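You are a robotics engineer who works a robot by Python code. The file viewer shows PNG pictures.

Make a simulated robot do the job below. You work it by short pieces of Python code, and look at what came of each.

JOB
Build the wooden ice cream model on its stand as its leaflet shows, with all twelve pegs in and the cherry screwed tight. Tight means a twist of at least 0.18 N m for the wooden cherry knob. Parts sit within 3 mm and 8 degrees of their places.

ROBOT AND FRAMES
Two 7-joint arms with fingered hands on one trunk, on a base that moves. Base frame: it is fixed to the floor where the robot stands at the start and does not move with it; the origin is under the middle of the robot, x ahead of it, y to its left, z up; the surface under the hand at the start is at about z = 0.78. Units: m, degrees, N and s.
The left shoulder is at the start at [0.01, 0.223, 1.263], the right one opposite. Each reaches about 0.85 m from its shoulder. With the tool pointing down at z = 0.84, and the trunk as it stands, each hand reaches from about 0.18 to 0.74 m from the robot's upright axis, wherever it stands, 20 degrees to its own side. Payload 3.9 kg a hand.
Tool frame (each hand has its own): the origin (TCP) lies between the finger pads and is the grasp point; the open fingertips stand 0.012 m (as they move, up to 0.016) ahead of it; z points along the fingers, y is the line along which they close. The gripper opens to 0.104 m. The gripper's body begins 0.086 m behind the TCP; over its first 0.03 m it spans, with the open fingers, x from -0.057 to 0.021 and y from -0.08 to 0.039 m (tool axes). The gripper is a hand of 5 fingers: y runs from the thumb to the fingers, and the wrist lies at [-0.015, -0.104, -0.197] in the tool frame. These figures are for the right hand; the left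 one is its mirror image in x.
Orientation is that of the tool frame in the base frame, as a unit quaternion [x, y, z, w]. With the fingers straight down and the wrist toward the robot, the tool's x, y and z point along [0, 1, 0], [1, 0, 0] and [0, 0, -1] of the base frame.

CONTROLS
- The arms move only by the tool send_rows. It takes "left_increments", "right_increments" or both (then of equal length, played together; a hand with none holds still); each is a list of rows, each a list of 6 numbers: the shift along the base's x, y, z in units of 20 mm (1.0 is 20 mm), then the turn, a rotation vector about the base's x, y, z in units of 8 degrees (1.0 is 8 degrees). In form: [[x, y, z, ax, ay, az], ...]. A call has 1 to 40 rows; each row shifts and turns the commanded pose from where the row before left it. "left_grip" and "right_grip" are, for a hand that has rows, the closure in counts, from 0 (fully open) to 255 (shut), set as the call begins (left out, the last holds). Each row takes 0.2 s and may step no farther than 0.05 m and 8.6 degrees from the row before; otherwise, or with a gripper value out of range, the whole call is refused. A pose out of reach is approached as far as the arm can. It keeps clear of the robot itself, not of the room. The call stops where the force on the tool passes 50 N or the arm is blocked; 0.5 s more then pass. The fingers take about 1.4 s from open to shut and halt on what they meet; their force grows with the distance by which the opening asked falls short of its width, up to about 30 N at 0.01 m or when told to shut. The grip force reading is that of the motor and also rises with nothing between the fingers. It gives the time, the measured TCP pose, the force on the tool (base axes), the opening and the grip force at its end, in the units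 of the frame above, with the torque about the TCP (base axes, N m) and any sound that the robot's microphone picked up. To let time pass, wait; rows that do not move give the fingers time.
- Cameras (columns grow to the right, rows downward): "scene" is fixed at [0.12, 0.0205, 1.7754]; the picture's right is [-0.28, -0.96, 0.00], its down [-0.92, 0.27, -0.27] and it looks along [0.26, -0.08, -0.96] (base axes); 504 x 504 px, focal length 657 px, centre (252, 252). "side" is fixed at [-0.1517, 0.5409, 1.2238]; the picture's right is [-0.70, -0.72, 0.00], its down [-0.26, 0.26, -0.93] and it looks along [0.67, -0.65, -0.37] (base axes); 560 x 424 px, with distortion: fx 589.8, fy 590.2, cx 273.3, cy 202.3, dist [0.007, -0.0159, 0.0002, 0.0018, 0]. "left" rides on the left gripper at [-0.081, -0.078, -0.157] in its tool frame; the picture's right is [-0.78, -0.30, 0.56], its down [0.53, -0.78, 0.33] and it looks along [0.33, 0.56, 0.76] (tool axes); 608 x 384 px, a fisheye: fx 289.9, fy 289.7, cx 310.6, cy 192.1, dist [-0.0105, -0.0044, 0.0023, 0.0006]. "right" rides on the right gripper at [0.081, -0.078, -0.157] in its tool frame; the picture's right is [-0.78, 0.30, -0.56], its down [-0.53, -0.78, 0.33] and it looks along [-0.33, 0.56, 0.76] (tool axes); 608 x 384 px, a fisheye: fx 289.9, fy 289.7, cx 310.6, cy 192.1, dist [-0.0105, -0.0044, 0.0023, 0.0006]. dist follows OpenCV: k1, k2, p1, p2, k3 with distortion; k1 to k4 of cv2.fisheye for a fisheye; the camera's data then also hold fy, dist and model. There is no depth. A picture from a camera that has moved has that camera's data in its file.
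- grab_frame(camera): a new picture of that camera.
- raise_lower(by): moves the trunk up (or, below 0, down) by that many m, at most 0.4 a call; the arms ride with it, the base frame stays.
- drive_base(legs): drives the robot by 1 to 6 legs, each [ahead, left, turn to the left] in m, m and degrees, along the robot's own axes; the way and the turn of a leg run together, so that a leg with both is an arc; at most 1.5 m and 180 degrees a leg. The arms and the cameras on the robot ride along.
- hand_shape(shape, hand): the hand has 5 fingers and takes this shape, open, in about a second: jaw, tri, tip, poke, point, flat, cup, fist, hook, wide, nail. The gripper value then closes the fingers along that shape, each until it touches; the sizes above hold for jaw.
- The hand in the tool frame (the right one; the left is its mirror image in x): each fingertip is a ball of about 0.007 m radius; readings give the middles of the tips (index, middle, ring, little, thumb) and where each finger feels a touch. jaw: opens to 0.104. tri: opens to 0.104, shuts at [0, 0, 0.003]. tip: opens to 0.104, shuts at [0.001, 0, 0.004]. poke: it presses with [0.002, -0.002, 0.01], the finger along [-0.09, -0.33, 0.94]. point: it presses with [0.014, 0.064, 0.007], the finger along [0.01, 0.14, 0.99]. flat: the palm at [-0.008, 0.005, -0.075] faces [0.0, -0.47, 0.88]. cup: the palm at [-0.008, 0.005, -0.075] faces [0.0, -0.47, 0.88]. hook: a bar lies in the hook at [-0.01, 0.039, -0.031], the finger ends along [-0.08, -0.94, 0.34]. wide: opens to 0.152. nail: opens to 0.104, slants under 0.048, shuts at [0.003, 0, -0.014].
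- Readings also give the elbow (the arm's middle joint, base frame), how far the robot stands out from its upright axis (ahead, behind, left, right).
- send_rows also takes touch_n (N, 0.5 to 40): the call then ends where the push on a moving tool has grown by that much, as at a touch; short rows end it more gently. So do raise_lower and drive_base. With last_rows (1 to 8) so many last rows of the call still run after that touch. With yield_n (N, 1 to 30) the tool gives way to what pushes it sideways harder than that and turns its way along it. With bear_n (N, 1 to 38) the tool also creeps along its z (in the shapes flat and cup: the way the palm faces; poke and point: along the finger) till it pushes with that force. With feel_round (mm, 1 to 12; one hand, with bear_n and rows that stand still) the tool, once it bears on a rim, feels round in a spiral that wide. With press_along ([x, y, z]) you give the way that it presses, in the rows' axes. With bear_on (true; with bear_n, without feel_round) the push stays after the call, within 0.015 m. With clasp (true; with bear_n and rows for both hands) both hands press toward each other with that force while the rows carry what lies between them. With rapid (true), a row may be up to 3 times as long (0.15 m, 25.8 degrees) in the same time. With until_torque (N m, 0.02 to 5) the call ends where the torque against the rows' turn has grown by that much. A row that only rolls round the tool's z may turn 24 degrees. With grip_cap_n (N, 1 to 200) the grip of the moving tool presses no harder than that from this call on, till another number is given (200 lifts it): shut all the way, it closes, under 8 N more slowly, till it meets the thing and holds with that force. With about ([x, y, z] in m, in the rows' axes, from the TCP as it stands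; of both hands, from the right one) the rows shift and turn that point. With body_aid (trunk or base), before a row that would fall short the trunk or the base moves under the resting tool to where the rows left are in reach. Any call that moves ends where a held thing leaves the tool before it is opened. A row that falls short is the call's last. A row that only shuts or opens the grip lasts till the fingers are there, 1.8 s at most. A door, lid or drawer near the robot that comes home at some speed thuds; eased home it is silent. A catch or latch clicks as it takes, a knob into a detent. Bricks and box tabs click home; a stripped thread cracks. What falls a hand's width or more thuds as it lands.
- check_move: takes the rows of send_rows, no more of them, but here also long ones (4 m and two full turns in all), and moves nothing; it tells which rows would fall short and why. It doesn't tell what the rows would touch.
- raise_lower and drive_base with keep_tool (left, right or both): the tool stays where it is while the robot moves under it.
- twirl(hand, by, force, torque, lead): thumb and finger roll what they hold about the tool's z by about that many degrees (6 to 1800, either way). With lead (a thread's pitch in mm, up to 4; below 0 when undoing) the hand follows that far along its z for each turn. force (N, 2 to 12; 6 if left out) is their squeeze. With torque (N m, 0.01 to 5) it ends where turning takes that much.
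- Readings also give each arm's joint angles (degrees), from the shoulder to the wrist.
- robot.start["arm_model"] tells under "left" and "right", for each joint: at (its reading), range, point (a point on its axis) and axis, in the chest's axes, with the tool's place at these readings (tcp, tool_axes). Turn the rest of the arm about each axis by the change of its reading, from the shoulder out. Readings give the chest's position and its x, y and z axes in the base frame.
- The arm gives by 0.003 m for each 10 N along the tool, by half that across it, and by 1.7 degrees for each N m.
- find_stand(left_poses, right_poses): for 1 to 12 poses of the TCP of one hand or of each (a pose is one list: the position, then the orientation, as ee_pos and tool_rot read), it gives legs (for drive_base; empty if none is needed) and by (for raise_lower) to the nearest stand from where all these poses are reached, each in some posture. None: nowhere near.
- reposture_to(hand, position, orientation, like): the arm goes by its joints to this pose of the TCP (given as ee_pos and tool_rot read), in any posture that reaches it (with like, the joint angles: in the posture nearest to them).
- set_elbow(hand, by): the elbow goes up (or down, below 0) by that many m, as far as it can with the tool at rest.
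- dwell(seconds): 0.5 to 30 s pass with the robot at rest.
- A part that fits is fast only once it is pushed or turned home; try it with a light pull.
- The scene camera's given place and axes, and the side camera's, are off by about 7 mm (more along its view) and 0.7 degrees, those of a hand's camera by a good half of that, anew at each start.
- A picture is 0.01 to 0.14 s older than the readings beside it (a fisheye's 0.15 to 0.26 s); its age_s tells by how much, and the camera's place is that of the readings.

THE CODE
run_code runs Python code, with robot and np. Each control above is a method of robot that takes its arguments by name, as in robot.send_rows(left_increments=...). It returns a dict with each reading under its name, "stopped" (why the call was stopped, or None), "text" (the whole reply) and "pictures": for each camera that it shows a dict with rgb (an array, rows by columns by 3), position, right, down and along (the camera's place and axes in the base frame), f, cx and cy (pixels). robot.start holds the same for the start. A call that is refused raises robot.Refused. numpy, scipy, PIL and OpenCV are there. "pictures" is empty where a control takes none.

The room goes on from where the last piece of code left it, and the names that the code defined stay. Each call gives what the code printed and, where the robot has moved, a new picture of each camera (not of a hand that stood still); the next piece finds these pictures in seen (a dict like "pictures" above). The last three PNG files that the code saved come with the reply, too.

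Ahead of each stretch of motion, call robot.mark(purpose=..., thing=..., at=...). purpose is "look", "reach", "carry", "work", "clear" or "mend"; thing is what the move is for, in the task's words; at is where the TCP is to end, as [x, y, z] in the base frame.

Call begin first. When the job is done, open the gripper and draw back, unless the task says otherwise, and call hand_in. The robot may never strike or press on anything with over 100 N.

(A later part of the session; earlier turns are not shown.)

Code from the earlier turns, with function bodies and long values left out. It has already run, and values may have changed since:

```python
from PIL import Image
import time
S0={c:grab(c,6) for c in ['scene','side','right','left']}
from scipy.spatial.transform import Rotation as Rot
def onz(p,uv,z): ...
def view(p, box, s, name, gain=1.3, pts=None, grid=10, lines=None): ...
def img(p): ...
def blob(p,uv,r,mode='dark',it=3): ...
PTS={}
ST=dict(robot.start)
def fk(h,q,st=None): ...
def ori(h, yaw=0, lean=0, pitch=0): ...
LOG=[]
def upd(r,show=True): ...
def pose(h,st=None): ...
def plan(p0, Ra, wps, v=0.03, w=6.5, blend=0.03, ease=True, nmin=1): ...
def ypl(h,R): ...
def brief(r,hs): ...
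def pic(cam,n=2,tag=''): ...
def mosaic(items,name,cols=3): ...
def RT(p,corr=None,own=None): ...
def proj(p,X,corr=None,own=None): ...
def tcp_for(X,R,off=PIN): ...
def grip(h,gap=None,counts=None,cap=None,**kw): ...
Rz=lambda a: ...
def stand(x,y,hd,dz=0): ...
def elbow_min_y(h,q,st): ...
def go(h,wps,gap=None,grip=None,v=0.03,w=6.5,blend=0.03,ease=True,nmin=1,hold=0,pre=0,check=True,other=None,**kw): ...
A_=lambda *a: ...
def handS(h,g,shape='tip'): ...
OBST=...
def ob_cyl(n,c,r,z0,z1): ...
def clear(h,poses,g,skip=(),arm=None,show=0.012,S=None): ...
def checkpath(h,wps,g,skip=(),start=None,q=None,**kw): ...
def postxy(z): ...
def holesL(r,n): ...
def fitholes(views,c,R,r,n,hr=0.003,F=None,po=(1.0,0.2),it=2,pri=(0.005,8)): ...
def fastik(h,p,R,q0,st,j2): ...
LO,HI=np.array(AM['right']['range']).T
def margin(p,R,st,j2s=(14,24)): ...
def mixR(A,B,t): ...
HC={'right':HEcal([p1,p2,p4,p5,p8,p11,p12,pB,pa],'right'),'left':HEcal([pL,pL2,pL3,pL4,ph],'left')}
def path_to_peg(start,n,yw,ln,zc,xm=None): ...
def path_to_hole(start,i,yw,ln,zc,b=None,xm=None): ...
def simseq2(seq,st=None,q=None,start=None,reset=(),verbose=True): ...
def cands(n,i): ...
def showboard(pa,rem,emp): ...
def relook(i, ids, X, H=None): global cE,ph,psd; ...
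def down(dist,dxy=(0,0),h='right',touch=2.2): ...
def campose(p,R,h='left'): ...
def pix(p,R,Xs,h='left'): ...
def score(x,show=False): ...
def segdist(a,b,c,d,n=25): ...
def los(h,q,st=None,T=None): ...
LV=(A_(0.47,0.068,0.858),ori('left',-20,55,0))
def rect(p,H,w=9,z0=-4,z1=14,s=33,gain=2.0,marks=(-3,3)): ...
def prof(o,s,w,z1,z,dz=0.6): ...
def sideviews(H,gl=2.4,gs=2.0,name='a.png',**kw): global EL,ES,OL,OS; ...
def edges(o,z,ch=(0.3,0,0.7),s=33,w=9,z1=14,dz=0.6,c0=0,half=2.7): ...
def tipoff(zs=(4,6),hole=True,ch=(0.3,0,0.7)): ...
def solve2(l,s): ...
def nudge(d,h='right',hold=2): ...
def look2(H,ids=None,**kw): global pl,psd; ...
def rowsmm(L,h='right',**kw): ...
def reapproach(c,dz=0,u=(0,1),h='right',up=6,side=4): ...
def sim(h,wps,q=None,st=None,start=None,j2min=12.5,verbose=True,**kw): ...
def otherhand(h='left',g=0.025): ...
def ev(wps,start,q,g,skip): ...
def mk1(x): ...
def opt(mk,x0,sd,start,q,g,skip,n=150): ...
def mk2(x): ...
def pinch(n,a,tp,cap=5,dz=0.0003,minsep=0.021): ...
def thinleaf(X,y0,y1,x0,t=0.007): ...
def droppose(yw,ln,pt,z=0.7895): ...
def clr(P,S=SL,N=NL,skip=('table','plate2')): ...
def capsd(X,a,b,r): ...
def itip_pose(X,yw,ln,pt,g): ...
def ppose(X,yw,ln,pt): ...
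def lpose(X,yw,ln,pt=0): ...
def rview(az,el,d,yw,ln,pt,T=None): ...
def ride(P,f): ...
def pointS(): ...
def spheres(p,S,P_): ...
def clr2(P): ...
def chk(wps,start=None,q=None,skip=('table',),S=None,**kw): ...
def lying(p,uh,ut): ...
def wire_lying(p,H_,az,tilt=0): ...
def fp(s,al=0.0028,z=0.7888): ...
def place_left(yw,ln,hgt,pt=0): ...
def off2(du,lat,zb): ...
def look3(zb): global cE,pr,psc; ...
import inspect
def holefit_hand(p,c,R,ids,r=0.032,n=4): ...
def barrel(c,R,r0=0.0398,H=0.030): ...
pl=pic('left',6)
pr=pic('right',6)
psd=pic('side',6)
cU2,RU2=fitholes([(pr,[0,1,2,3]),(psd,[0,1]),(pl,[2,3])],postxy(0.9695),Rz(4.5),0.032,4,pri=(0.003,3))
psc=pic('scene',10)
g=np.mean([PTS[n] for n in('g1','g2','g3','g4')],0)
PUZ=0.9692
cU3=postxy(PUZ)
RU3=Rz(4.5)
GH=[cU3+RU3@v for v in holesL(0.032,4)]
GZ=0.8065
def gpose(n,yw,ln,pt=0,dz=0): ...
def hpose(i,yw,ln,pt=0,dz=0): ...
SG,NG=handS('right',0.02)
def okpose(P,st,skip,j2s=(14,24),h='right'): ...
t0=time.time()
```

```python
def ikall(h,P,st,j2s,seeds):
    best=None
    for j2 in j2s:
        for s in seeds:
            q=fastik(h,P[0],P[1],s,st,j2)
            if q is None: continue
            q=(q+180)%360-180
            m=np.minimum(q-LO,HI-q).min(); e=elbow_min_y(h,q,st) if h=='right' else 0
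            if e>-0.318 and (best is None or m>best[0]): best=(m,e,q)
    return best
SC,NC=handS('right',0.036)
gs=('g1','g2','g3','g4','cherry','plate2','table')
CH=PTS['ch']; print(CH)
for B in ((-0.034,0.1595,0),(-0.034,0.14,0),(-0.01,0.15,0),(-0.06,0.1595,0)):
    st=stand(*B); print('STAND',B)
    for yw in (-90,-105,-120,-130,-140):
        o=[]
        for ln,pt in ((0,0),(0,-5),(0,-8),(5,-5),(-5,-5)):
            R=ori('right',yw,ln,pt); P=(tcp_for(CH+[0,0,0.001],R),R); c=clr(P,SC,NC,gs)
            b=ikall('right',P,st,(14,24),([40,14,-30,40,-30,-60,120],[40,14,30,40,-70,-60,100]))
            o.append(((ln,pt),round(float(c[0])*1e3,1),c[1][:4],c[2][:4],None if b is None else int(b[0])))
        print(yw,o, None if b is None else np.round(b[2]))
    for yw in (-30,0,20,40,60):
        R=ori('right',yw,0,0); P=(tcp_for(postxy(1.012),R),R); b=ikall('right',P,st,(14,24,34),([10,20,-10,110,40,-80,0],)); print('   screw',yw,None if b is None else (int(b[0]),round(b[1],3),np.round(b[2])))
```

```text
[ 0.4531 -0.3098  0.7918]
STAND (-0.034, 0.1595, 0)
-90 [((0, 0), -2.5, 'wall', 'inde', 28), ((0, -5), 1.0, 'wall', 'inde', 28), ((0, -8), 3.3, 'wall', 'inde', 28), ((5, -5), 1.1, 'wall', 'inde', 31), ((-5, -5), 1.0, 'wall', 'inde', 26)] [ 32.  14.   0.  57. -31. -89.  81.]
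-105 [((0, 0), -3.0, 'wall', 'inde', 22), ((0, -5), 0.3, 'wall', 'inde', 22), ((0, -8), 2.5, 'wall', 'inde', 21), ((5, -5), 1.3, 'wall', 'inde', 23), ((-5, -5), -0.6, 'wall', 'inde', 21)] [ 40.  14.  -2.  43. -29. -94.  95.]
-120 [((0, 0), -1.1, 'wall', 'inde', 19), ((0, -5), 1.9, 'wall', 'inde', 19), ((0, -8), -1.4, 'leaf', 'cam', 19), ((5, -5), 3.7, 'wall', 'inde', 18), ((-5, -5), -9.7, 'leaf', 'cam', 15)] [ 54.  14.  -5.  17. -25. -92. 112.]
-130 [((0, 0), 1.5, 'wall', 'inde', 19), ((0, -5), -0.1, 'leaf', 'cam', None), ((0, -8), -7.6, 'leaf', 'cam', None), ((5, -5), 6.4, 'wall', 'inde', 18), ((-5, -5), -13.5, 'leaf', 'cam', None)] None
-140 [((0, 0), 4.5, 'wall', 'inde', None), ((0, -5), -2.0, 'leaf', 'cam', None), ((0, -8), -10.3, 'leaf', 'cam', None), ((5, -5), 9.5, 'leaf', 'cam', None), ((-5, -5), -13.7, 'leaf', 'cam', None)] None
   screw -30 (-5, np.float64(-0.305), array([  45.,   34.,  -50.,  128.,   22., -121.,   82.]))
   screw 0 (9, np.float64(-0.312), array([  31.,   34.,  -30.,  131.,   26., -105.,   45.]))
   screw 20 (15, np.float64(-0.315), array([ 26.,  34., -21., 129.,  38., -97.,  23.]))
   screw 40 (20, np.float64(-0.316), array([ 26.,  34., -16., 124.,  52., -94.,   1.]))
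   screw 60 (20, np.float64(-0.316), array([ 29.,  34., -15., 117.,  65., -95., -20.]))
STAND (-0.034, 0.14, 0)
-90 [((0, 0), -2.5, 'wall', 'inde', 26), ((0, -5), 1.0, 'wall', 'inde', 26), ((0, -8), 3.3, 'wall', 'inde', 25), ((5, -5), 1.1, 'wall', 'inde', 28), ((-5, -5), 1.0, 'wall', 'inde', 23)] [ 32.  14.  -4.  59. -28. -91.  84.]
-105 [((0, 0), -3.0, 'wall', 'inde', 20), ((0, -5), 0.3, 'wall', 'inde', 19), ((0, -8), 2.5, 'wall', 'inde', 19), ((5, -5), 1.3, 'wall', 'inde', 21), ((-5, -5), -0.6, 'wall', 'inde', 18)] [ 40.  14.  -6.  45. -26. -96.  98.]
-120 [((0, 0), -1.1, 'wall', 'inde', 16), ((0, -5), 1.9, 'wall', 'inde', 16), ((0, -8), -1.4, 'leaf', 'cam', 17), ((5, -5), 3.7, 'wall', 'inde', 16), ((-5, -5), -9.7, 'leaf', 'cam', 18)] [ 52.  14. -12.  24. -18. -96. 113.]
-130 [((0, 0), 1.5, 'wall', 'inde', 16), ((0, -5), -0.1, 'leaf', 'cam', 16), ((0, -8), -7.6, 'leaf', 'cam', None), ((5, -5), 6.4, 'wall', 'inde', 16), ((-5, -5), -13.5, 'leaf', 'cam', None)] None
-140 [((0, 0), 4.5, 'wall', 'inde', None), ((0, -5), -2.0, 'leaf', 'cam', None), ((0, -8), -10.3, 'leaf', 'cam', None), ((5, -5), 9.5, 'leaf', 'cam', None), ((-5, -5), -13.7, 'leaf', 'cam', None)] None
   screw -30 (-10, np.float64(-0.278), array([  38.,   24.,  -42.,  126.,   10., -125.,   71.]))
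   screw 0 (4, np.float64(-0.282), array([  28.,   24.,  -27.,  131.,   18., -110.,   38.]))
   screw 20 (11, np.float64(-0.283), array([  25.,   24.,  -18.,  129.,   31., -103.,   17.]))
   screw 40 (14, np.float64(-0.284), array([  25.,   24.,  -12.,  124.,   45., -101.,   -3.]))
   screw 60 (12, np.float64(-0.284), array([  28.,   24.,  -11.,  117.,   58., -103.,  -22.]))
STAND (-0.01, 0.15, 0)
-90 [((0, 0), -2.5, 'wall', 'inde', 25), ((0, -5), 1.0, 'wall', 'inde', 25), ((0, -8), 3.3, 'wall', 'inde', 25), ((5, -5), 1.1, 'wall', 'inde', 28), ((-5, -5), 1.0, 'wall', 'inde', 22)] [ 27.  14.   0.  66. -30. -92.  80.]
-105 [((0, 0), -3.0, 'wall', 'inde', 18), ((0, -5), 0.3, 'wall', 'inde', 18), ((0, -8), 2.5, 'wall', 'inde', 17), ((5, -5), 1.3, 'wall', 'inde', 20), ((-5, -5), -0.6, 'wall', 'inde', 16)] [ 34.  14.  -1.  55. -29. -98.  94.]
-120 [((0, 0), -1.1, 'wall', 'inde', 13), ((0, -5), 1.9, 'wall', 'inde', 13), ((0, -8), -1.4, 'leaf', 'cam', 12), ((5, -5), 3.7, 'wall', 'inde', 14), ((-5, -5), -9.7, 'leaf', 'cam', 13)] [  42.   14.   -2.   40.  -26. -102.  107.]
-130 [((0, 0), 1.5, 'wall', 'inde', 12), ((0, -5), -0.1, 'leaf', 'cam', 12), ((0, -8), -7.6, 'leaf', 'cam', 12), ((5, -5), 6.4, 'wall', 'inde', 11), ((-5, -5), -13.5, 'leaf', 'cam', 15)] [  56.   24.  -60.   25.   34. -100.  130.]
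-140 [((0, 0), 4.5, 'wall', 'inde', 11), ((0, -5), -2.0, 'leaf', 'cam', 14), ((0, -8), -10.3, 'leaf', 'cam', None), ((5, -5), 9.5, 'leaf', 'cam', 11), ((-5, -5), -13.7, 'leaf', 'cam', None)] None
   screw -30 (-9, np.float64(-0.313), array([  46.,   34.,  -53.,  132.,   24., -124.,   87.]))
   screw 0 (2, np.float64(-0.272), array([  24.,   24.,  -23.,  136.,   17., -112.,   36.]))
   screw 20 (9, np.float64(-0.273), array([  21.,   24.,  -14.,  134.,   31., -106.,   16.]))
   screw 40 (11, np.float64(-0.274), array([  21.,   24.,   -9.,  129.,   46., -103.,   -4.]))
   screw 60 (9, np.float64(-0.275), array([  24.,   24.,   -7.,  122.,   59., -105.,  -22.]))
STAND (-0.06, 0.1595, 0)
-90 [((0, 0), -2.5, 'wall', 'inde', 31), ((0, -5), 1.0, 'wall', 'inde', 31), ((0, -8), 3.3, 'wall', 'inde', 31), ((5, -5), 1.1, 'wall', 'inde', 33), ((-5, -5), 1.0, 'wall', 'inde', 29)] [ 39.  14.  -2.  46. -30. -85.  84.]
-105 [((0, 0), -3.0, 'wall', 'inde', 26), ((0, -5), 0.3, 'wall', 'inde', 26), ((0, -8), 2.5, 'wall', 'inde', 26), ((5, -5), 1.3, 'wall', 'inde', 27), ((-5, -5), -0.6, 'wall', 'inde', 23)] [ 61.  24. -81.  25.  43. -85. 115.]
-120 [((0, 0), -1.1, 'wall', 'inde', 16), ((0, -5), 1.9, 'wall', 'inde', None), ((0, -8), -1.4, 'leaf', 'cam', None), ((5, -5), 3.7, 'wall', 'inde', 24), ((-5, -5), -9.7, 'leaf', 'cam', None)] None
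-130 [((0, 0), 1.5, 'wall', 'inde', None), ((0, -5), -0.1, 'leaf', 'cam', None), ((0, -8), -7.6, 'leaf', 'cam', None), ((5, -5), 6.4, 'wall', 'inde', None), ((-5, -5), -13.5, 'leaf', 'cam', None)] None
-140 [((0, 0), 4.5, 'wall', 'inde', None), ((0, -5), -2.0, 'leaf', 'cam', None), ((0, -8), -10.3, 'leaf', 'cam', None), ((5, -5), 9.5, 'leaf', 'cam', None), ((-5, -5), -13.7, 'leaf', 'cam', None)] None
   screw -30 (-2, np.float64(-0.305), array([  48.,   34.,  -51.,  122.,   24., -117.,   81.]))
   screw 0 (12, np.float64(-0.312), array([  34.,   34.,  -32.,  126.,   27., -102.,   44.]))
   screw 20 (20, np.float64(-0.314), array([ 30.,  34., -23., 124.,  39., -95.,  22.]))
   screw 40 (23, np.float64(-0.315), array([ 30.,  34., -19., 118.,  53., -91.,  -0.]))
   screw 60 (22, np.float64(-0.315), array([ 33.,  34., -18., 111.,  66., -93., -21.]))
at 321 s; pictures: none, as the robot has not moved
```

```python
B3=(-0.034,0.1595,0); st3=stand(*B3)
for l in LOG:
    if 'right_fingertips' in l and l['right_shape']=='tip':
        T=np.array(l['right_fingertips']); 
        if np.linalg.norm(T[0]-T[4])<0.03: print(l['t'],T[0],T[4],l['right_grasp_force'],end=' | ')
print()
SL2,NL2=handS('left',0.022)
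side_pos=RT(psd)[1]
res=[]
for az in (58,62,66,70):
  for el in (14,18,22):
    for d_ in (0.12,0.135,0.15):
      for yw in (-40,-30,-20,-10):
        for ln in (45,55,65):
          for pt in (0,-10,10):
            c=cU3+d_*A_(np.cos(np.radians(az))*np.cos(np.radians(el)),np.sin(np.radians(az))*np.cos(np.radians(el)),np.sin(np.radians(el))); R=ori('left',yw,ln,pt); P=(c-R@HC['left'][1],R)
            U=pix(P[0],P[1],np.array(GH+[g+[0,0,0.02] for g in GH]))
            rr_=np.hypot(U[:,0]-310,U[:,1]-192).max()
            if U[:,1].min()<15 or U[:,1].max()>370 or rr_>275: continue
            cl=clr(P,SL2,NL2,('plate2',))
            if cl[0]<0.014: continue
            res.append((az,el,d_,yw,ln,pt,cl,rr_,P))
print(len(res))
res.sort(key=lambda r:r[7]+r[2]*1500+r[0])
k=0
for r_ in res[:60]:
    b=ikall('left',r_[8],st3,(0,10,20),([20,10,-20,90,-40,-60,0],[40,10,-60,90,40,-60,0]))
    if b and b[0]>12:
        print(r_[:6],round(r_[6][0]*1e3),r_[6][1:],int(r_[7]),np.round(r_[8][0],3),int(b[0]),np.round(b[2])); k+=1
        if k>12: break
print(pix(LV[0]+[0,0,0.03],LV[1],np.array(GH)), campose(LV[0]+[0,0,0.03],LV[1])[1]-cU3)
```

```text
113.1 [0.001  0.0095 0.0039] [ 0.001  -0.0139  0.0037] 3.4 | 115.3 [0.001  0.0095 0.0039] [ 0.001  -0.014   0.0027] 3.7 | 118.2 [0.001  0.0095 0.0039] [ 0.0003 -0.0141  0.0019] 3.9 | 119.8 [0.001  0.0095 0.0039] [ 0.0003 -0.0141  0.0019] 4.1 | 121.8 [0.0011 0.0088 0.0043] [ 0.0012 -0.0135  0.0031] 5.1 | 123.9 [0.002  0.0092 0.0029] [-0.0003 -0.0138  0.0032] 8.2 | 125.4 [0.001  0.0105 0.0043] [ 0.0006 -0.0141  0.0033] 3.5 | 126.6 [0.001  0.0105 0.0043] [ 0.0001 -0.0142  0.0016] 4.2 | 134.2 [0.0006 0.0091 0.0036] [ 0.0002 -0.0134  0.0017] 4.1 | 137.6 [0.0011 0.0103 0.004 ] [-0.0002 -0.014   0.0033] 3.7 | 139.5 [0.0011 0.0103 0.004 ] [-0.0002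 -0.014   0.0033] 4.9 | 148.8 [0.0008 0.01   0.0038] [ 0.0003 -0.0124  0.003 ] 7.9 | 151.8 [0.0008 0.01   0.0038] [ 0.0009 -0.0127  0.0029] 4.0 | 154.0 [0.0008 0.01   0.0038] [ 0.0009 -0.0127  0.0029] 5.8 | 161.0 [0.0007 0.0123 0.0039] [ 0.0001 -0.013   0.0031] 3.2 | 164.8 [0.0012 0.0108 0.0041] [ 0.0001 -0.013   0.0031] 3.4 | 166.6 [0.0012 0.012  0.0049] [ 0.0008 -0.0116  0.0035] 4.1 | 176.8 [0.0014 0.0092 0.0051] [-0.0002 -0.0158  0.0042] 7.7 | 181.7 [0.0009 0.0092 0.0036] [ 0.0001 -0.0135  0.002 ] 8.3 | 183.4 [0.0009 0.0092 0.0036] [ 0.0001 -0.0135  0.002 ] 8.1 | 184.8 [0.0023 0.003  0.0024] [-0.0001 -0.0078  0.0009] 7.4 | 195.6 [0.001  0.0113 0.0042] [ 0.0004 -0.0125  0.0034] 5.3 | 199.5 [0.001  0.0113 0.0042] [ 0.0004 -0.0125  0.0034] 5.2 | 200.4 [0.001  0.0113 0.0042] [ 0.0004 -0.0125  0.0034] 5.1 | 201.6 [0.001  0.0113 0.0042] [ 0.0004 -0.0125  0.0034] 5.3 | 202.1 [0.001  0.0113 0.0042] [ 0.0004 -0.0125  0.0034] 4.9 | 203.1 [0.0007 0.0082 0.004 ] [ 0.0003 -0.0112  0.0032] 5.1 | 204.0 [0.0007 0.0082 0.004 ] [ 0.0003 -0.0112  0.0032] 4.6 | 209.4 [0.0008 0.0094 0.0029] [ 0.0015 -0.0107  0.0025] 4.8 | 210.0 [0.0008 0.0094 0.0029] [ 0.0015 -0.0107  0.0025] 5.2 | 210.6 [0.0008 0.0094 0.0029] [ 0.0015 -0.0107  0.0025] 4.8 | 212.1 [0.0008 0.0094 0.0029] [ 0.0015 -0.0107  0.0025] 5.0 | 213.6 [0.0008 0.01   0.0038] [-0.0005 -0.0108  0.0026] 5.1 | 215.7 [0.0005 0.0094 0.004 ] [-0.0004 -0.0101  0.0026] 4.7 | 218.1 [0.0005 0.0094 0.004 ] [-0.0004 -0.0101  0.0026] 4.7 | 228.1 [0.0005 0.0106 0.0048] [-0.0001 -0.0128  0.0051] 4.2 | 232.1 [0.001  0.0099 0.0044] [-0.0001 -0.013   0.0025] 2.9 | 233.2 [0.001  0.0099 0.0044] [-0.0001 -0.013   0.0025] 3.2 | 236.2 [0.001  0.0099 0.0044] [-0.0001 -0.013   0.0025] 3.2 | 244.0 [0.0005 0.0115 0.0039] [-0.0005 -0.0129  0.0032] 5.0 | 248.4 [0.0005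 0.0115 0.0039] [-0.0005 -0.0129  0.0032] 5.0 | 249.5 [0.0005 0.0115 0.0039] [-0.0005 -0.0129  0.0032] 5.1 | 253.2 [0.0005 0.0115 0.0039] [-0.0005 -0.0129  0.0032] 5.0 | 
8
[[503.0108 201.2105]
 [526.9562 259.4634]
 [557.9652 264.8998]
 [535.8689 213.8262]] [0.0514 0.1945 0.081 ]
at 321 s; pictures: none, as the robot has not moved
```

```python
res=[]
for az in (60,64,68,72):
  for el in (16,20,24):
    for d_ in (0.15,0.17,0.19,0.21):
      for yw in (-50,-40,-30,-20,-10):
        for ln in (45,55,65):
          for pt in (0,-12,12):
            c=cU3+d_*A_(np.cos(np.radians(az))*np.cos(np.radians(el)),np.sin(np.radians(az))*np.cos(np.radians(el)),np.sin(np.radians(el))); R=ori('left',yw,ln,pt); P=(c-R@HC['left'][1],R)
            U=pix(P[0],P[1],np.array(GH+[g+[0,0,0.02] for g in GH]))
            rr_=np.hypot(U[:,0]-310,U[:,1]-192).max()
            if U[:,1].min()<15 or U[:,1].max()>370 or rr_>275: continue
            cl=clr(P,SL2,NL2,('plate2',))
            if cl[0]<0.016: continue
            res.append((az,el,d_,yw,ln,pt,cl,rr_,P))
print(len(res))
res.sort(key=lambda r:r[7]*0.5+r[2]*1500+r[0]*2)
k=0; LVs=[]
for r_ in res[:250]:
    b=ikall('left',r_[8],st3,(0,10,20),([20,10,-20,90,-40,-60,0],[40,10,-60,90,40,-60,0],[60,10,-90,100,90,-40,40]))
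    if b and b[0]>12:
        print(r_[:6],round(r_[6][0]*1e3),r_[6][1:],int(r_[7]),np.round(r_[8][0],3),int(b[0]),np.round(b[2])); k+=1; LVs.append(r_[8])
        if k>14: break
for l in LOG:
    if 'left_ee_pos' in l and abs(l['t']-253.2)<0.1: print(l['left_ee_pos'],l['left_joint angles'],l['left_elbow'])
```

```text
292
(72, 24, 0.15, -50, 45, 0) 17 ('cone', 'ttip') 245 [0.423 0.012 0.856] 23 [ 55.   0. -74.  41. 114. -50. -24.]
(68, 24, 0.15, -50, 45, 12) 24 ('br', 'curled') 264 [0.408 0.038 0.842] 23 [ 54.   0. -69.  41. 100. -59. -11.]
(60, 24, 0.17, -40, 55, 12) 23 ('cone', 'ttip') 253 [0.429 0.02  0.862] 23 [ 53.   0. -65.  40. 105. -54.  -5.]
(64, 24, 0.17, -40, 55, 12) 21 ('cone', 'ttip') 244 [0.42  0.025 0.862] 23 [ 47.   0. -52.  46.  90. -59.  -1.]
(72, 24, 0.15, -40, 45, 0) 27 ('leaflet', 'curled') 273 [0.44  0.015 0.856] 23 [ 45.   0. -52.  49.  85. -50. -10.]
(68, 20, 0.17, -50, 55, 12) 17 ('cone', 'itip') 233 [0.395 0.038 0.851] 23 [ 51.   0. -62.  40. 103. -63. -12.]
(64, 24, 0.17, -40, 55, 0) 18 ('pink', 'thumb') 249 [0.447 0.002 0.876] 23 [ 56.   0. -75.  38. 127. -45. -22.]
(68, 24, 0.17, -40, 55, 12) 20 ('cone', 'ttip') 235 [0.41  0.029 0.862] 23 [ 42.   0. -45.  51.  82. -62.   1.]
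(60, 20, 0.17, -40, 55, 12) 19 ('leaflet', 'curled') 268 [0.431 0.024 0.851] 23 [ 56.   0. -77.  36. 120. -51. -10.]
(60, 16, 0.17, -30, 65, 12) 16 ('br', 'curled') 274 [0.44  0.001 0.856] 23 [ 49.   0. -65.  39. 115. -44.  -4.]
(64, 20, 0.17, -40, 55, 12) 22 ('br', 'curled') 260 [0.422 0.029 0.851] 23 [ 48.   0. -55.  42.  95. -57.  -4.]
(72, 24, 0.17, -50, 45, -12) 20 ('pink', 'thumb') 230 [0.451 0.003 0.885] 23 [ 58.   0. -78.  38. 133. -46. -42.]
(68, 24, 0.17, -50, 45, 0) 26 ('leaflet', 'curled') 248 [0.439 0.025 0.864] 23 [ 58.   0. -76.  37. 119. -52. -27.]
(64, 24, 0.17, -50, 45, 12) 26 ('leaflet', 'curled') 264 [0.424 0.05  0.85 ] 23 [ 58.   0. -75.  37. 109. -59. -14.]
(68, 20, 0.17, -40, 55, 0) 24 ('cone', 'ttip') 251 [0.439 0.011 0.865] 23 [ 49.   0. -60.  40. 109. -50. -19.]
[0.469, 0.0692, 0.8585] [42.4, 15.0, -62.3, 63.5, 97.0, -29.5, 5.8] [0.201, 0.4498, 1.0319]
at 321 s; pictures: none, as the robot has not moved
```

```python
def camv(az,el,d_,yw,ln,pt):
    c=cU3+d_*A_(np.cos(np.radians(az))*np.cos(np.radians(el)),np.sin(np.radians(az))*np.cos(np.radians(el)),np.sin(np.radians(el))); R=ori('left',yw,ln,pt); return (c-R@HC['left'][1],R)
LV2=camv(68,23,0.172,-46,47,0); print(LV2[0],clr(LV2,SL2,NL2,('plate2',)),pix(*LV2,np.array(GH)))
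for i in range(4): OBST.pop('d%d'%i)
pc,Rc=pose('left')
mid=(A_(0.47,0.11,0.965),ori('left',-30,36,0))
wl=[(pc+[0.001,0.003,0.03],Rc),(A_(0.395,0.06,1.0),mixR(Rc,mid[1],0.3)),mid]
q,o=checkpath('left',wl,0.095,skip=('purple',),v=0.008,blend=0.012)
x0,y0,h0=ST['robot x, y, heading']; B2=B3
print('ride left'); clear('left',[ride(mid,f) for f in np.linspace(0,1,8)],0.095,show=0.04)
print('ride right'); clear('right',[ride(pose('right'),f) for f in np.linspace(0,1,8)],0.02,show=0.04)
print(ride(mid,1)[0],ride(pose('right'),1)[0],ST['right_elbow'],ride((np.array(ST['right_elbow']),np.eye(3)),1)[0],ST['stands out'])
dw=np.array([B3[0]-x0,B3[1]-y0,0]); dh=B3[2]-h0; leg=Rz(-(h0+dh/2))@dw; print(leg,dh)
print([ (l['t'],l['robot x, y, heading']) for i,l in enumerate(LOG) if i and np.abs(np.array(l['robot x, y, heading'])-LOG[i-1]['robot x, y, heading']).max()>0.01 and np.linalg.norm(np.array(l['robot x, y, heading'][:2])-LOG[i-1]['robot x, y, heading'][:2])>0.01])
```

```text
[0.4425 0.0251 0.8641] (np.float64(0.02350790796946476), 'leaflet', 'curled') [[450.807  116.6076]
 [506.8786 180.1831]
 [539.1472 166.6085]
 [491.684  114.6725]]
sim end q [ 108.   10. -146.   96.   74.   14.   80.] elbow [0.323 0.424 1.349] | min elbow edge y 0.291 at x 0.35 min wrist y 0.079 limit margin [62 23  1 26 87 54 61]
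   clear: [('post', 7.0, 'curled', 0), ('peg0', 8.6, 'itip', 0), ('peg4', 10.7, 'ttip', 0), ('peg7', 10.8, 'itip', 0), ('peg3', 11.2, 'ttip', 0)]
ride left
   clear: ('peg1', 43)
ride right
   clear: [('pink', 33.8, 'thumb', 0), ('cone', 36.5, 'ttip', 0)]
[0.3932 0.0986 0.965 ] [ 0.272  -0.101   0.8633] [-0.063, -0.2013, 0.983] [-0.1771 -0.1375  0.983 ] [0.4, 0.314, 0.282, 0.428]
[-0.0691  0.0519  0.    ] -7.8
[(12.2, [-0.0216, 0.0826, 0.2]), (30.9, [-0.0342, 0.1595, 0.0]), (262.5, [0.0386, 0.1122, 7.8])]
at 321 s; pictures: none, as the robot has not moved
```

```python
for m in ((0.47,0.11,0.965,-30,16),(0.48,0.105,0.93,-30,20),(0.49,0.11,0.92,-32,25),(0.49,0.11,0.92,-38,18),(0.49,0.11,0.91,-35,32)):
    mid=(A_(*m[:3]),ori('left',m[3],m[4],0))
    wl=[(pc+[0.001,0.003,0.03],Rc),(A_(0.405,0.065,0.995),mixR(Rc,mid[1],0.3)),mid]
    print(m); q,o=checkpath('left',wl,0.095,skip=('purple','post','peg0','peg4','peg3','peg7'),v=0.01,blend=0.012)
    s_=ride(mid,1); q2,o2=sim('left',[LV2],q=q,st=st3,start=s_,v=0.01); clear('left',plan(*s_,[LV2],v=0.01),0.05,arm=o2,show=0.02); clear('left',[ride(mid,f) for f in np.linspace(0,1,8)],0.095,show=0.03)
```

```text
(0.47, 0.11, 0.965, -30, 16)
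sim end q [  99.   19. -122.  103.   59.  -26.   74.] elbow [0.317 0.466 1.301] | min elbow edge y 0.291 at x 0.35 min wrist y 0.079 limit margin [ 71  23  25  28 105  54  61]
   clear: ('pink', 19)
sim end q [ 60.   2. -86.  40. 131. -45. -26.] elbow [0.256 0.376 1.101] | min elbow edge y 0.322 at x 0.26 min wrist y 0.208 limit margin [ 71  25  16  38  33  70 101]
   clear: ('leaflet', 24)
   clear: ('peg1', 44)
(0.48, 0.105, 0.93, -30, 20)
sim end q [  95.   17. -125.   96.   59.  -18.   74.] elbow [0.323 0.455 1.279] | min elbow edge y 0.291 at x 0.35 min wrist y 0.079 limit margin [ 74  23  22  28 105  54  61]
   clear: ('pink', 19)
sim end q [  81.  -14. -168.   40.   62.   49.  115.] elbow [0.281 0.301 1.195] | min elbow edge y 0.233 at x 0.28 min wrist y 0.208 limit margin [ 65   9 -21  38  83  66  57]
   clear: ('leaflet', 24)
   clear: ('pink', 40)
(0.49, 0.11, 0.92, -32, 25)
sim end q [ 102.    9. -141.   90.   76.    2.   68.] elbow [0.333 0.417 1.313] | min elbow edge y 0.291 at x 0.35 min wrist y 0.079 limit margin [68 23  6 28 88 54 61]
   clear: ('pink', 19)
sim end q [  81.  -14. -168.   40.   62.   49.  115.] elbow [0.281 0.302 1.195] | min elbow edge y 0.234 at x 0.28 min wrist y 0.208 limit margin [ 66   9 -21  38  86  66  57]
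   clear: ('leaflet', 24)
   clear: ('leaflet', 36)
(0.49, 0.11, 0.92, -38, 18)
sim end q [ 108.    0. -150.   90.   87.    7.   59.] elbow [0.334 0.369 1.346] | min elbow edge y 0.291 at x 0.35 min wrist y 0.079 limit margin [62 23 -3 28 77 54 61]
   clear: ('pink', 19)
sim end q [  81.  -14. -170.   40.   64.   50.  114.] elbow [0.281 0.299 1.196] | min elbow edge y 0.231 at x 0.28 min wrist y 0.208 limit margin [ 62   9 -23  38  85  65  58]
   clear: ('leaflet', 24)
   clear: ('leaflet', 39)
(0.49, 0.11, 0.91, -35, 32)
sim end q [ 103.    1. -154.   83.   70.   22.   83.] elbow [0.34  0.376 1.319] | min elbow edge y 0.291 at x 0.35 min wrist y 0.079 limit margin [66 23 -7 28 89 54 61]
   clear: ('pink', 19)
sim end q [  81.  -13. -166.   40.   60.   48.  115.] elbow [0.282 0.305 1.194] | min elbow edge y 0.236 at x 0.28 min wrist y 0.208 limit margin [ 68  10 -19  38  95  67  57]
   clear: ('leaflet', 24)
   clear: ('leaflet', 33)
at 321 s; pictures: none, as the robot has not moved
```

```python
mid=(A_(0.465,0.11,0.975),ori('left',-28,15,0))
wl=[(pc+[0.001,0.003,0.03],Rc),(A_(0.405,0.065,0.998),mixR(Rc,mid[1],0.3)),mid]
q,o=checkpath('left',wl,0.095,skip=('purple',),v=0.01,blend=0.012)
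robot.mark(purpose='clear',thing='purple scoop',at=mid[0].tolist())
grip('left',gap=0.093)
go('left',wl,v=0.024,blend=0.012)
robot.mark(purpose='reach',thing='green peg',at=[0.4705,-0.142,0.81])
r=upd(robot.drive_base(legs=[[float(leg[0]),float(leg[1]),dh]]),False); brief(r,['left','right']); print(r['robot x, y, heading'],r['chest position'])
psc=pic('scene',12); psd=pic('side',12); pr=pic('right',6); pl=pic('left',6)
mosaic([(p,proj(p,cU3)[0],r_,1.4,dict(grid=20,pts=proj(p,np.array(GH)))) for p,r_ in ((psc,50),(psd,50))],'a.png',2)
```

```text
sim end q [  99.   20. -120.  105.   56.  -31.   78.] elbow [0.315 0.47  1.303] | min elbow edge y 0.291 at x 0.35 min wrist y 0.079 limit margin [ 71  23  27  27 108  54  61]
   clear: [('post', 7.5, 'curled', 0), ('peg0', 9.1, 'itip', 0), ('peg4', 11.3, 'ttip', 0), ('peg7', 11.4, 'itip', 0), ('peg3', 11.7, 'ttip', 0)]
t 322.5 left [ 0.3668 -0.0178  0.9636] yaw/lean/pitch [-18.26  15.43   0.24] F [0.0, 0.2, -0.6] T [0.02, 0.0, -0.02] gap 0.0952 gf 0.0 
   q [90.1, -0.6, -111.2, 111.7, 39.4, -61.1, 111.1] elbow [0.3474, 0.3589, 1.2566] stopped None
   > left_mean force: [-0.1, 0.01, 0.21]
   > right_mean force: [0.0, 0.08, 0.2]
   > left joints allow a turn about the tool's z of: [200.0, -100.0]
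   > stops so far: 1
   tips [[0.0009, 0.0539, 0.0031], [0.0087, -0.004, -0.0478], [0.0244, -0.0064, -0.0572], [0.0379, -0.0072, -0.0639], [-0.0001, -0.054, 0.0024]]
t 325.7 left [0.4629 0.1083 0.9758] yaw/lean/pitch [-27.85  15.29   0.23] F [0.3, 0.1, 0.2] T [0.0, 0.01, -0.01] gap 0.0956 gf 0.1 
   q [98.6, 20.0, -119.1, 105.7, 55.9, -31.8, 78.1] elbow [0.3164, 0.47, 1.2992] stopped None
   > left joints allow a turn about the tool's z of: [210.0, -150.0]
   > stops so far: 1
t 327.4 left [0.387  0.0999 0.9734] yaw/lean/pitch [-35.61  15.27   0.22] F [0.3, 0.6, 0.4] T [0.01, -0.01, -0.02] gap 0.0956 gf 0.0 
   q [98.7, 20.0, -119.1, 105.7, 56.0, -31.8, 78.1] elbow [0.2872, 0.4805, 1.3002] stopped None
t 327.4 right [ 0.2701 -0.0995  0.8633] yaw/lean/pitch [-17.98  45.05  -4.92] F [0.4, 0.7, -0.7] T [-0.02, 0.04, 0.01] gap 0.0198 gf 0.1 
   q [-32.6, 11.5, 22.1, 121.6, 63.0, -47.9, 4.2] elbow [-0.1774, -0.1355, 0.9844] stopped None
   > stops so far: 1
[-0.0348, 0.1597, 0.1] [-0.0637, 0.1582, 1.261]
at 327 s; pictures: scene, right, left, side, a.png
```

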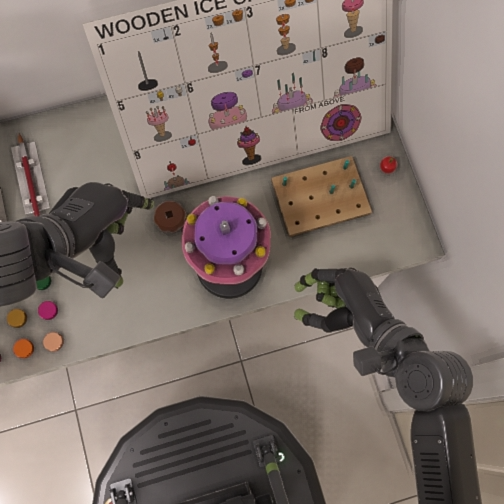

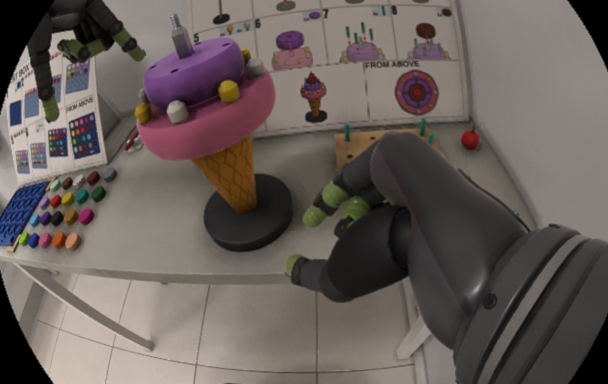

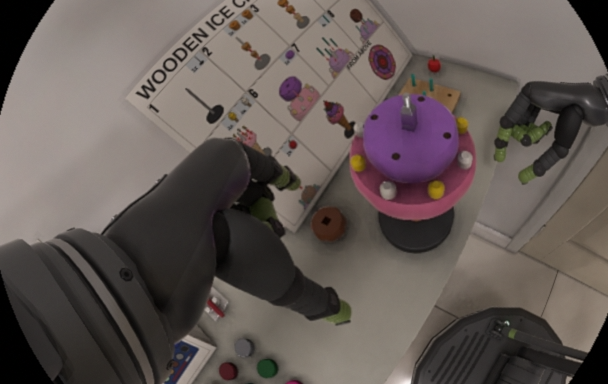

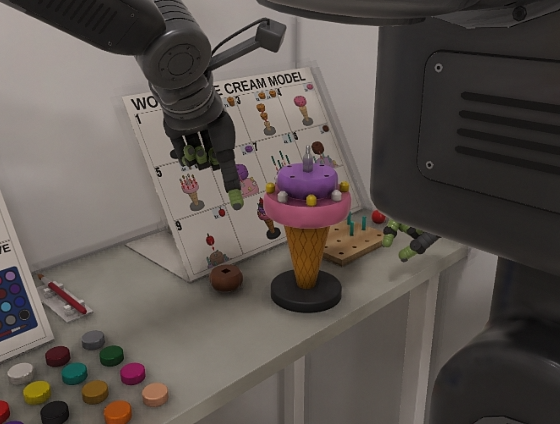

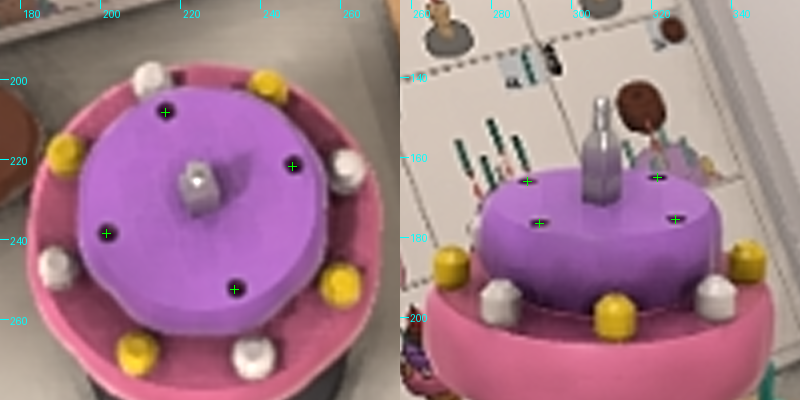

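```python
def blobe(p,X,hr=0.003,m=1.5,it=5):
    # dark blob in an elliptic window that follows the hole's projected rim
    a=img(p); u=proj(p,X)[0]; A=np.stack([proj(p,X+A_(hr,0,0))[0]-u,proj(p,X+A_(0,hr,0))[0]-u],1); U_,s_,_=np.linalg.svd(A)
    for k in range(it):
        r=s_[0]+m+3; yy,xx=np.mgrid[int(u[1]-r):int(u[1]+r+2),int(u[0]-r):int(u[0]+r+2)]; g=-a[yy,xx].mean(2)
        D=np.stack([xx-u[0],yy-u[1]],-1)@U_; d=np.hypot(D[...,0]/(s_[0]+m),D[...,1]/(s_[1]+m))
        ring=(d>1)&(d<1.35); bg=np.median(g[ring]); pk=g[d<0.7].max(); w=np.clip(((g-bg)/(pk-bg)-0.25)/0.5,0,1)*(d<=1)
        u=np.array([(w*xx).sum(),(w*yy).sum()])/w.sum()
    return u
def repurple(views,pri=(0.002,2)):
    global cU3,RU3,GH
    cU3,RU3=fitholes([(p,{i:blobe(p,GH[i]) for i in ids}) for p,ids in views],cU3,RU3,RPU,4,pri=pri,it=1); GH=[cU3+RU3@v for v in holesL(RPU,4)]
for RPU in (0.0318,0.032,0.0322): repurple([(psc,[0,1,2,3]),(psd,[0,1,2,3])])
RPU=0.032; repurple([(psc,[0,1,2,3]),(psd,[0,1,2,3])]); print(GH)
G4=('g1','g2','g3','g4')
its=[]
for n in G4:
    for p,r_ in ((psc,14),(psd,16),(pl,14)):
        b=A_(PTS[n][0],PTS[n][1],0.7919); its.append((p,proj(p,PTS[n])[0],r_,1.7,dict(grid=0,pts=proj(p,np.array([b,b+[0,0,0.024]])))))
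mosaic(its,'a.png',3)
```

```text
c [ 0.3681 -0.0194  0.9693] yaw,tiltY,tiltX [ 4.84 -0.1  -0.2 ] sd [0.14 0.14 0.16 0.36 0.35 0.23] own [0. 0. 0. 0. 0. 0.] err [[0.2, 0.2, 0.2, 0.3], [0.3, 0.4, 0.1, 0.2]]
c [ 0.3681 -0.0194  0.9692] yaw,tiltY,tiltX [ 4.8   0.06 -0.12] sd [0.13 0.12 0.16 0.36 0.34 0.21] own [0. 0. 0. 0. 0. 0.] err [[0.1, 0.1, 0.1, 0.1], [0.1, 0.3, 0.0, 0.1]]
c [ 0.3681 -0.0194  0.9692] yaw,tiltY,tiltX [ 4.77  0.24 -0.02] sd [0.13 0.12 0.16 0.35 0.34 0.21] own [0. 0. 0. 0. 0. 0.] err [[0.1, 0.2, 0.1, 0.1], [0.0, 0.2, 0.1, 0.1]]
c [ 0.3681 -0.0194  0.9692] yaw,tiltY,tiltX [ 4.8   0.07 -0.12] sd [0.13 0.12 0.16 0.36 0.34 0.21] own [0. 0. 0. 0. 0. 0.] err [[0.1, 0.1, 0.1, 0.1], [0.1, 0.3, 0.0, 0.1]]
[array([ 0.4   , -0.0167,  0.9692]), array([0.3654, 0.0125, 0.9692]), array([ 0.3362, -0.0221,  0.9693]), array([ 0.3708, -0.0513,  0.9693])]
at 327 s; pictures: a.png
```

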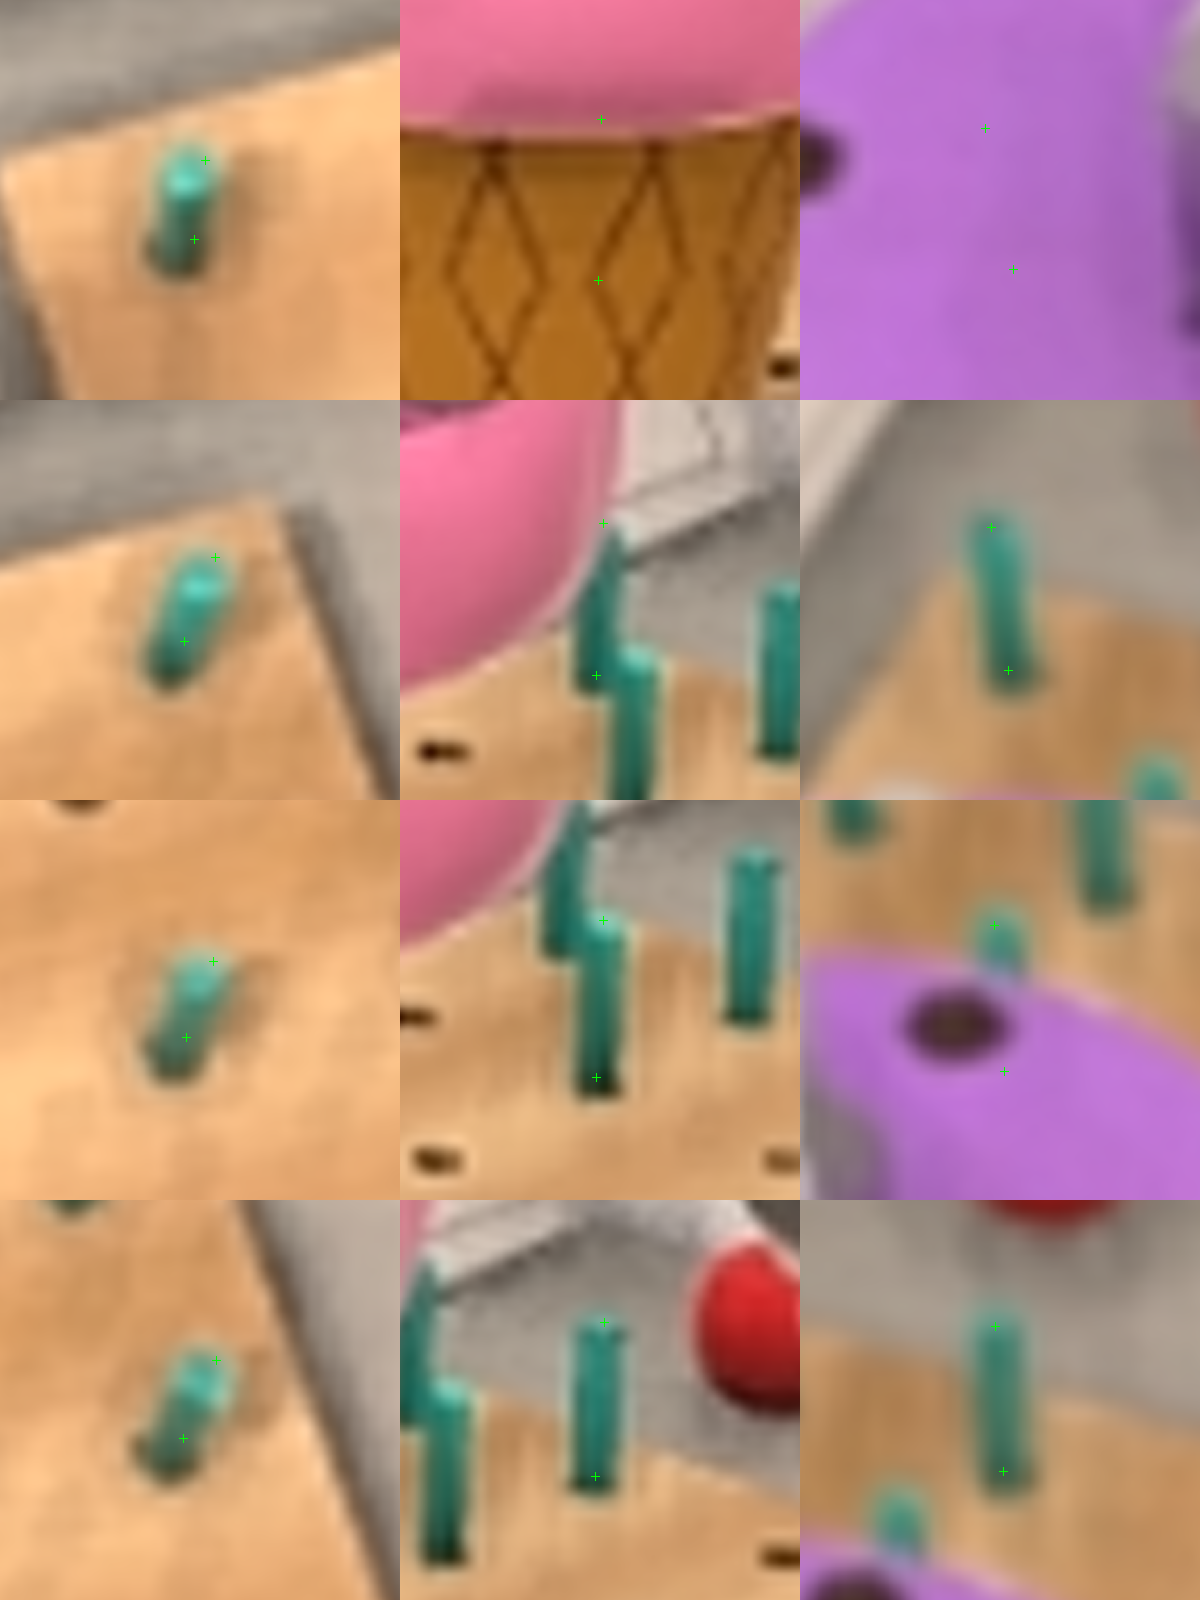

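```python
BH=[n for n in PTS if n[0] in 'wy' and len(n)==2]; print({n:np.round(PTS[n],4).tolist() for n in BH})
A=[];Bq=[]
for n in BH:
    X=A_(PTS[n][0],PTS[n][1],0.7915); u=blob(psc,proj(psc,X)[0],4.5,'dark',it=6); u=blob(psc,u,3.5,'dark',it=4); Y=onz(psc,u,0.7915); Y=np.ravel(Y); A.append(X[:2]); Bq.append(Y[:2]); print(n,np.round((Y-X)*1e3,1))
def dowelfit(p,base,top,free='xy',col=None):
    pass
cb=proj(psc,A_(0.437,-0.193,0.79))[0]
i1=view(psc,(cb[0]-60,cb[1]-50,cb[0]+60,cb[1]+50),6,None,1.3,grid=20); 
print(S0.keys() if isinstance(S0,dict) else type(S0))
i2=view(S0['scene'],(cb[0]-60,cb[1]-50,cb[0]+60,cb[1]+50),6,None,1.3,grid=20)
im=Image.new('RGB',(1440,600)); im.paste(i1,(0,0)); im.paste(i2,(720,0)); im.save('a.png')
```

```text
{'w1': [0.4706, -0.1752, 0.7991], 'w2': [0.4706, -0.2095, 0.7991], 'w3': [0.4363, -0.1408, 0.7993], 'w4': [0.402, -0.2095, 0.7991], 'y1': [0.4361, -0.1753, 0.7989], 'y2': [0.4021, -0.1411, 0.7988], 'y3': [0.4021, -0.175, 0.7989], 'y4': [0.4015, -0.2432, 0.7988]}
w1 [-0.8  1.3 -0. ]
w2 [-0.9  1.5  0. ]
w3 [-0.6  1.   0. ]
w4 [-0.3  1.7  0. ]
y1 [-0.5  1.5  0. ]
y2 [-0.4  1.3  0. ]
y3 [-0.2  1.2  0. ]
y4 [-0.2  1.4 -0. ]
dict_keys(['scene', 'side', 'right', 'left'])
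at 327 s; pictures: a.png
```

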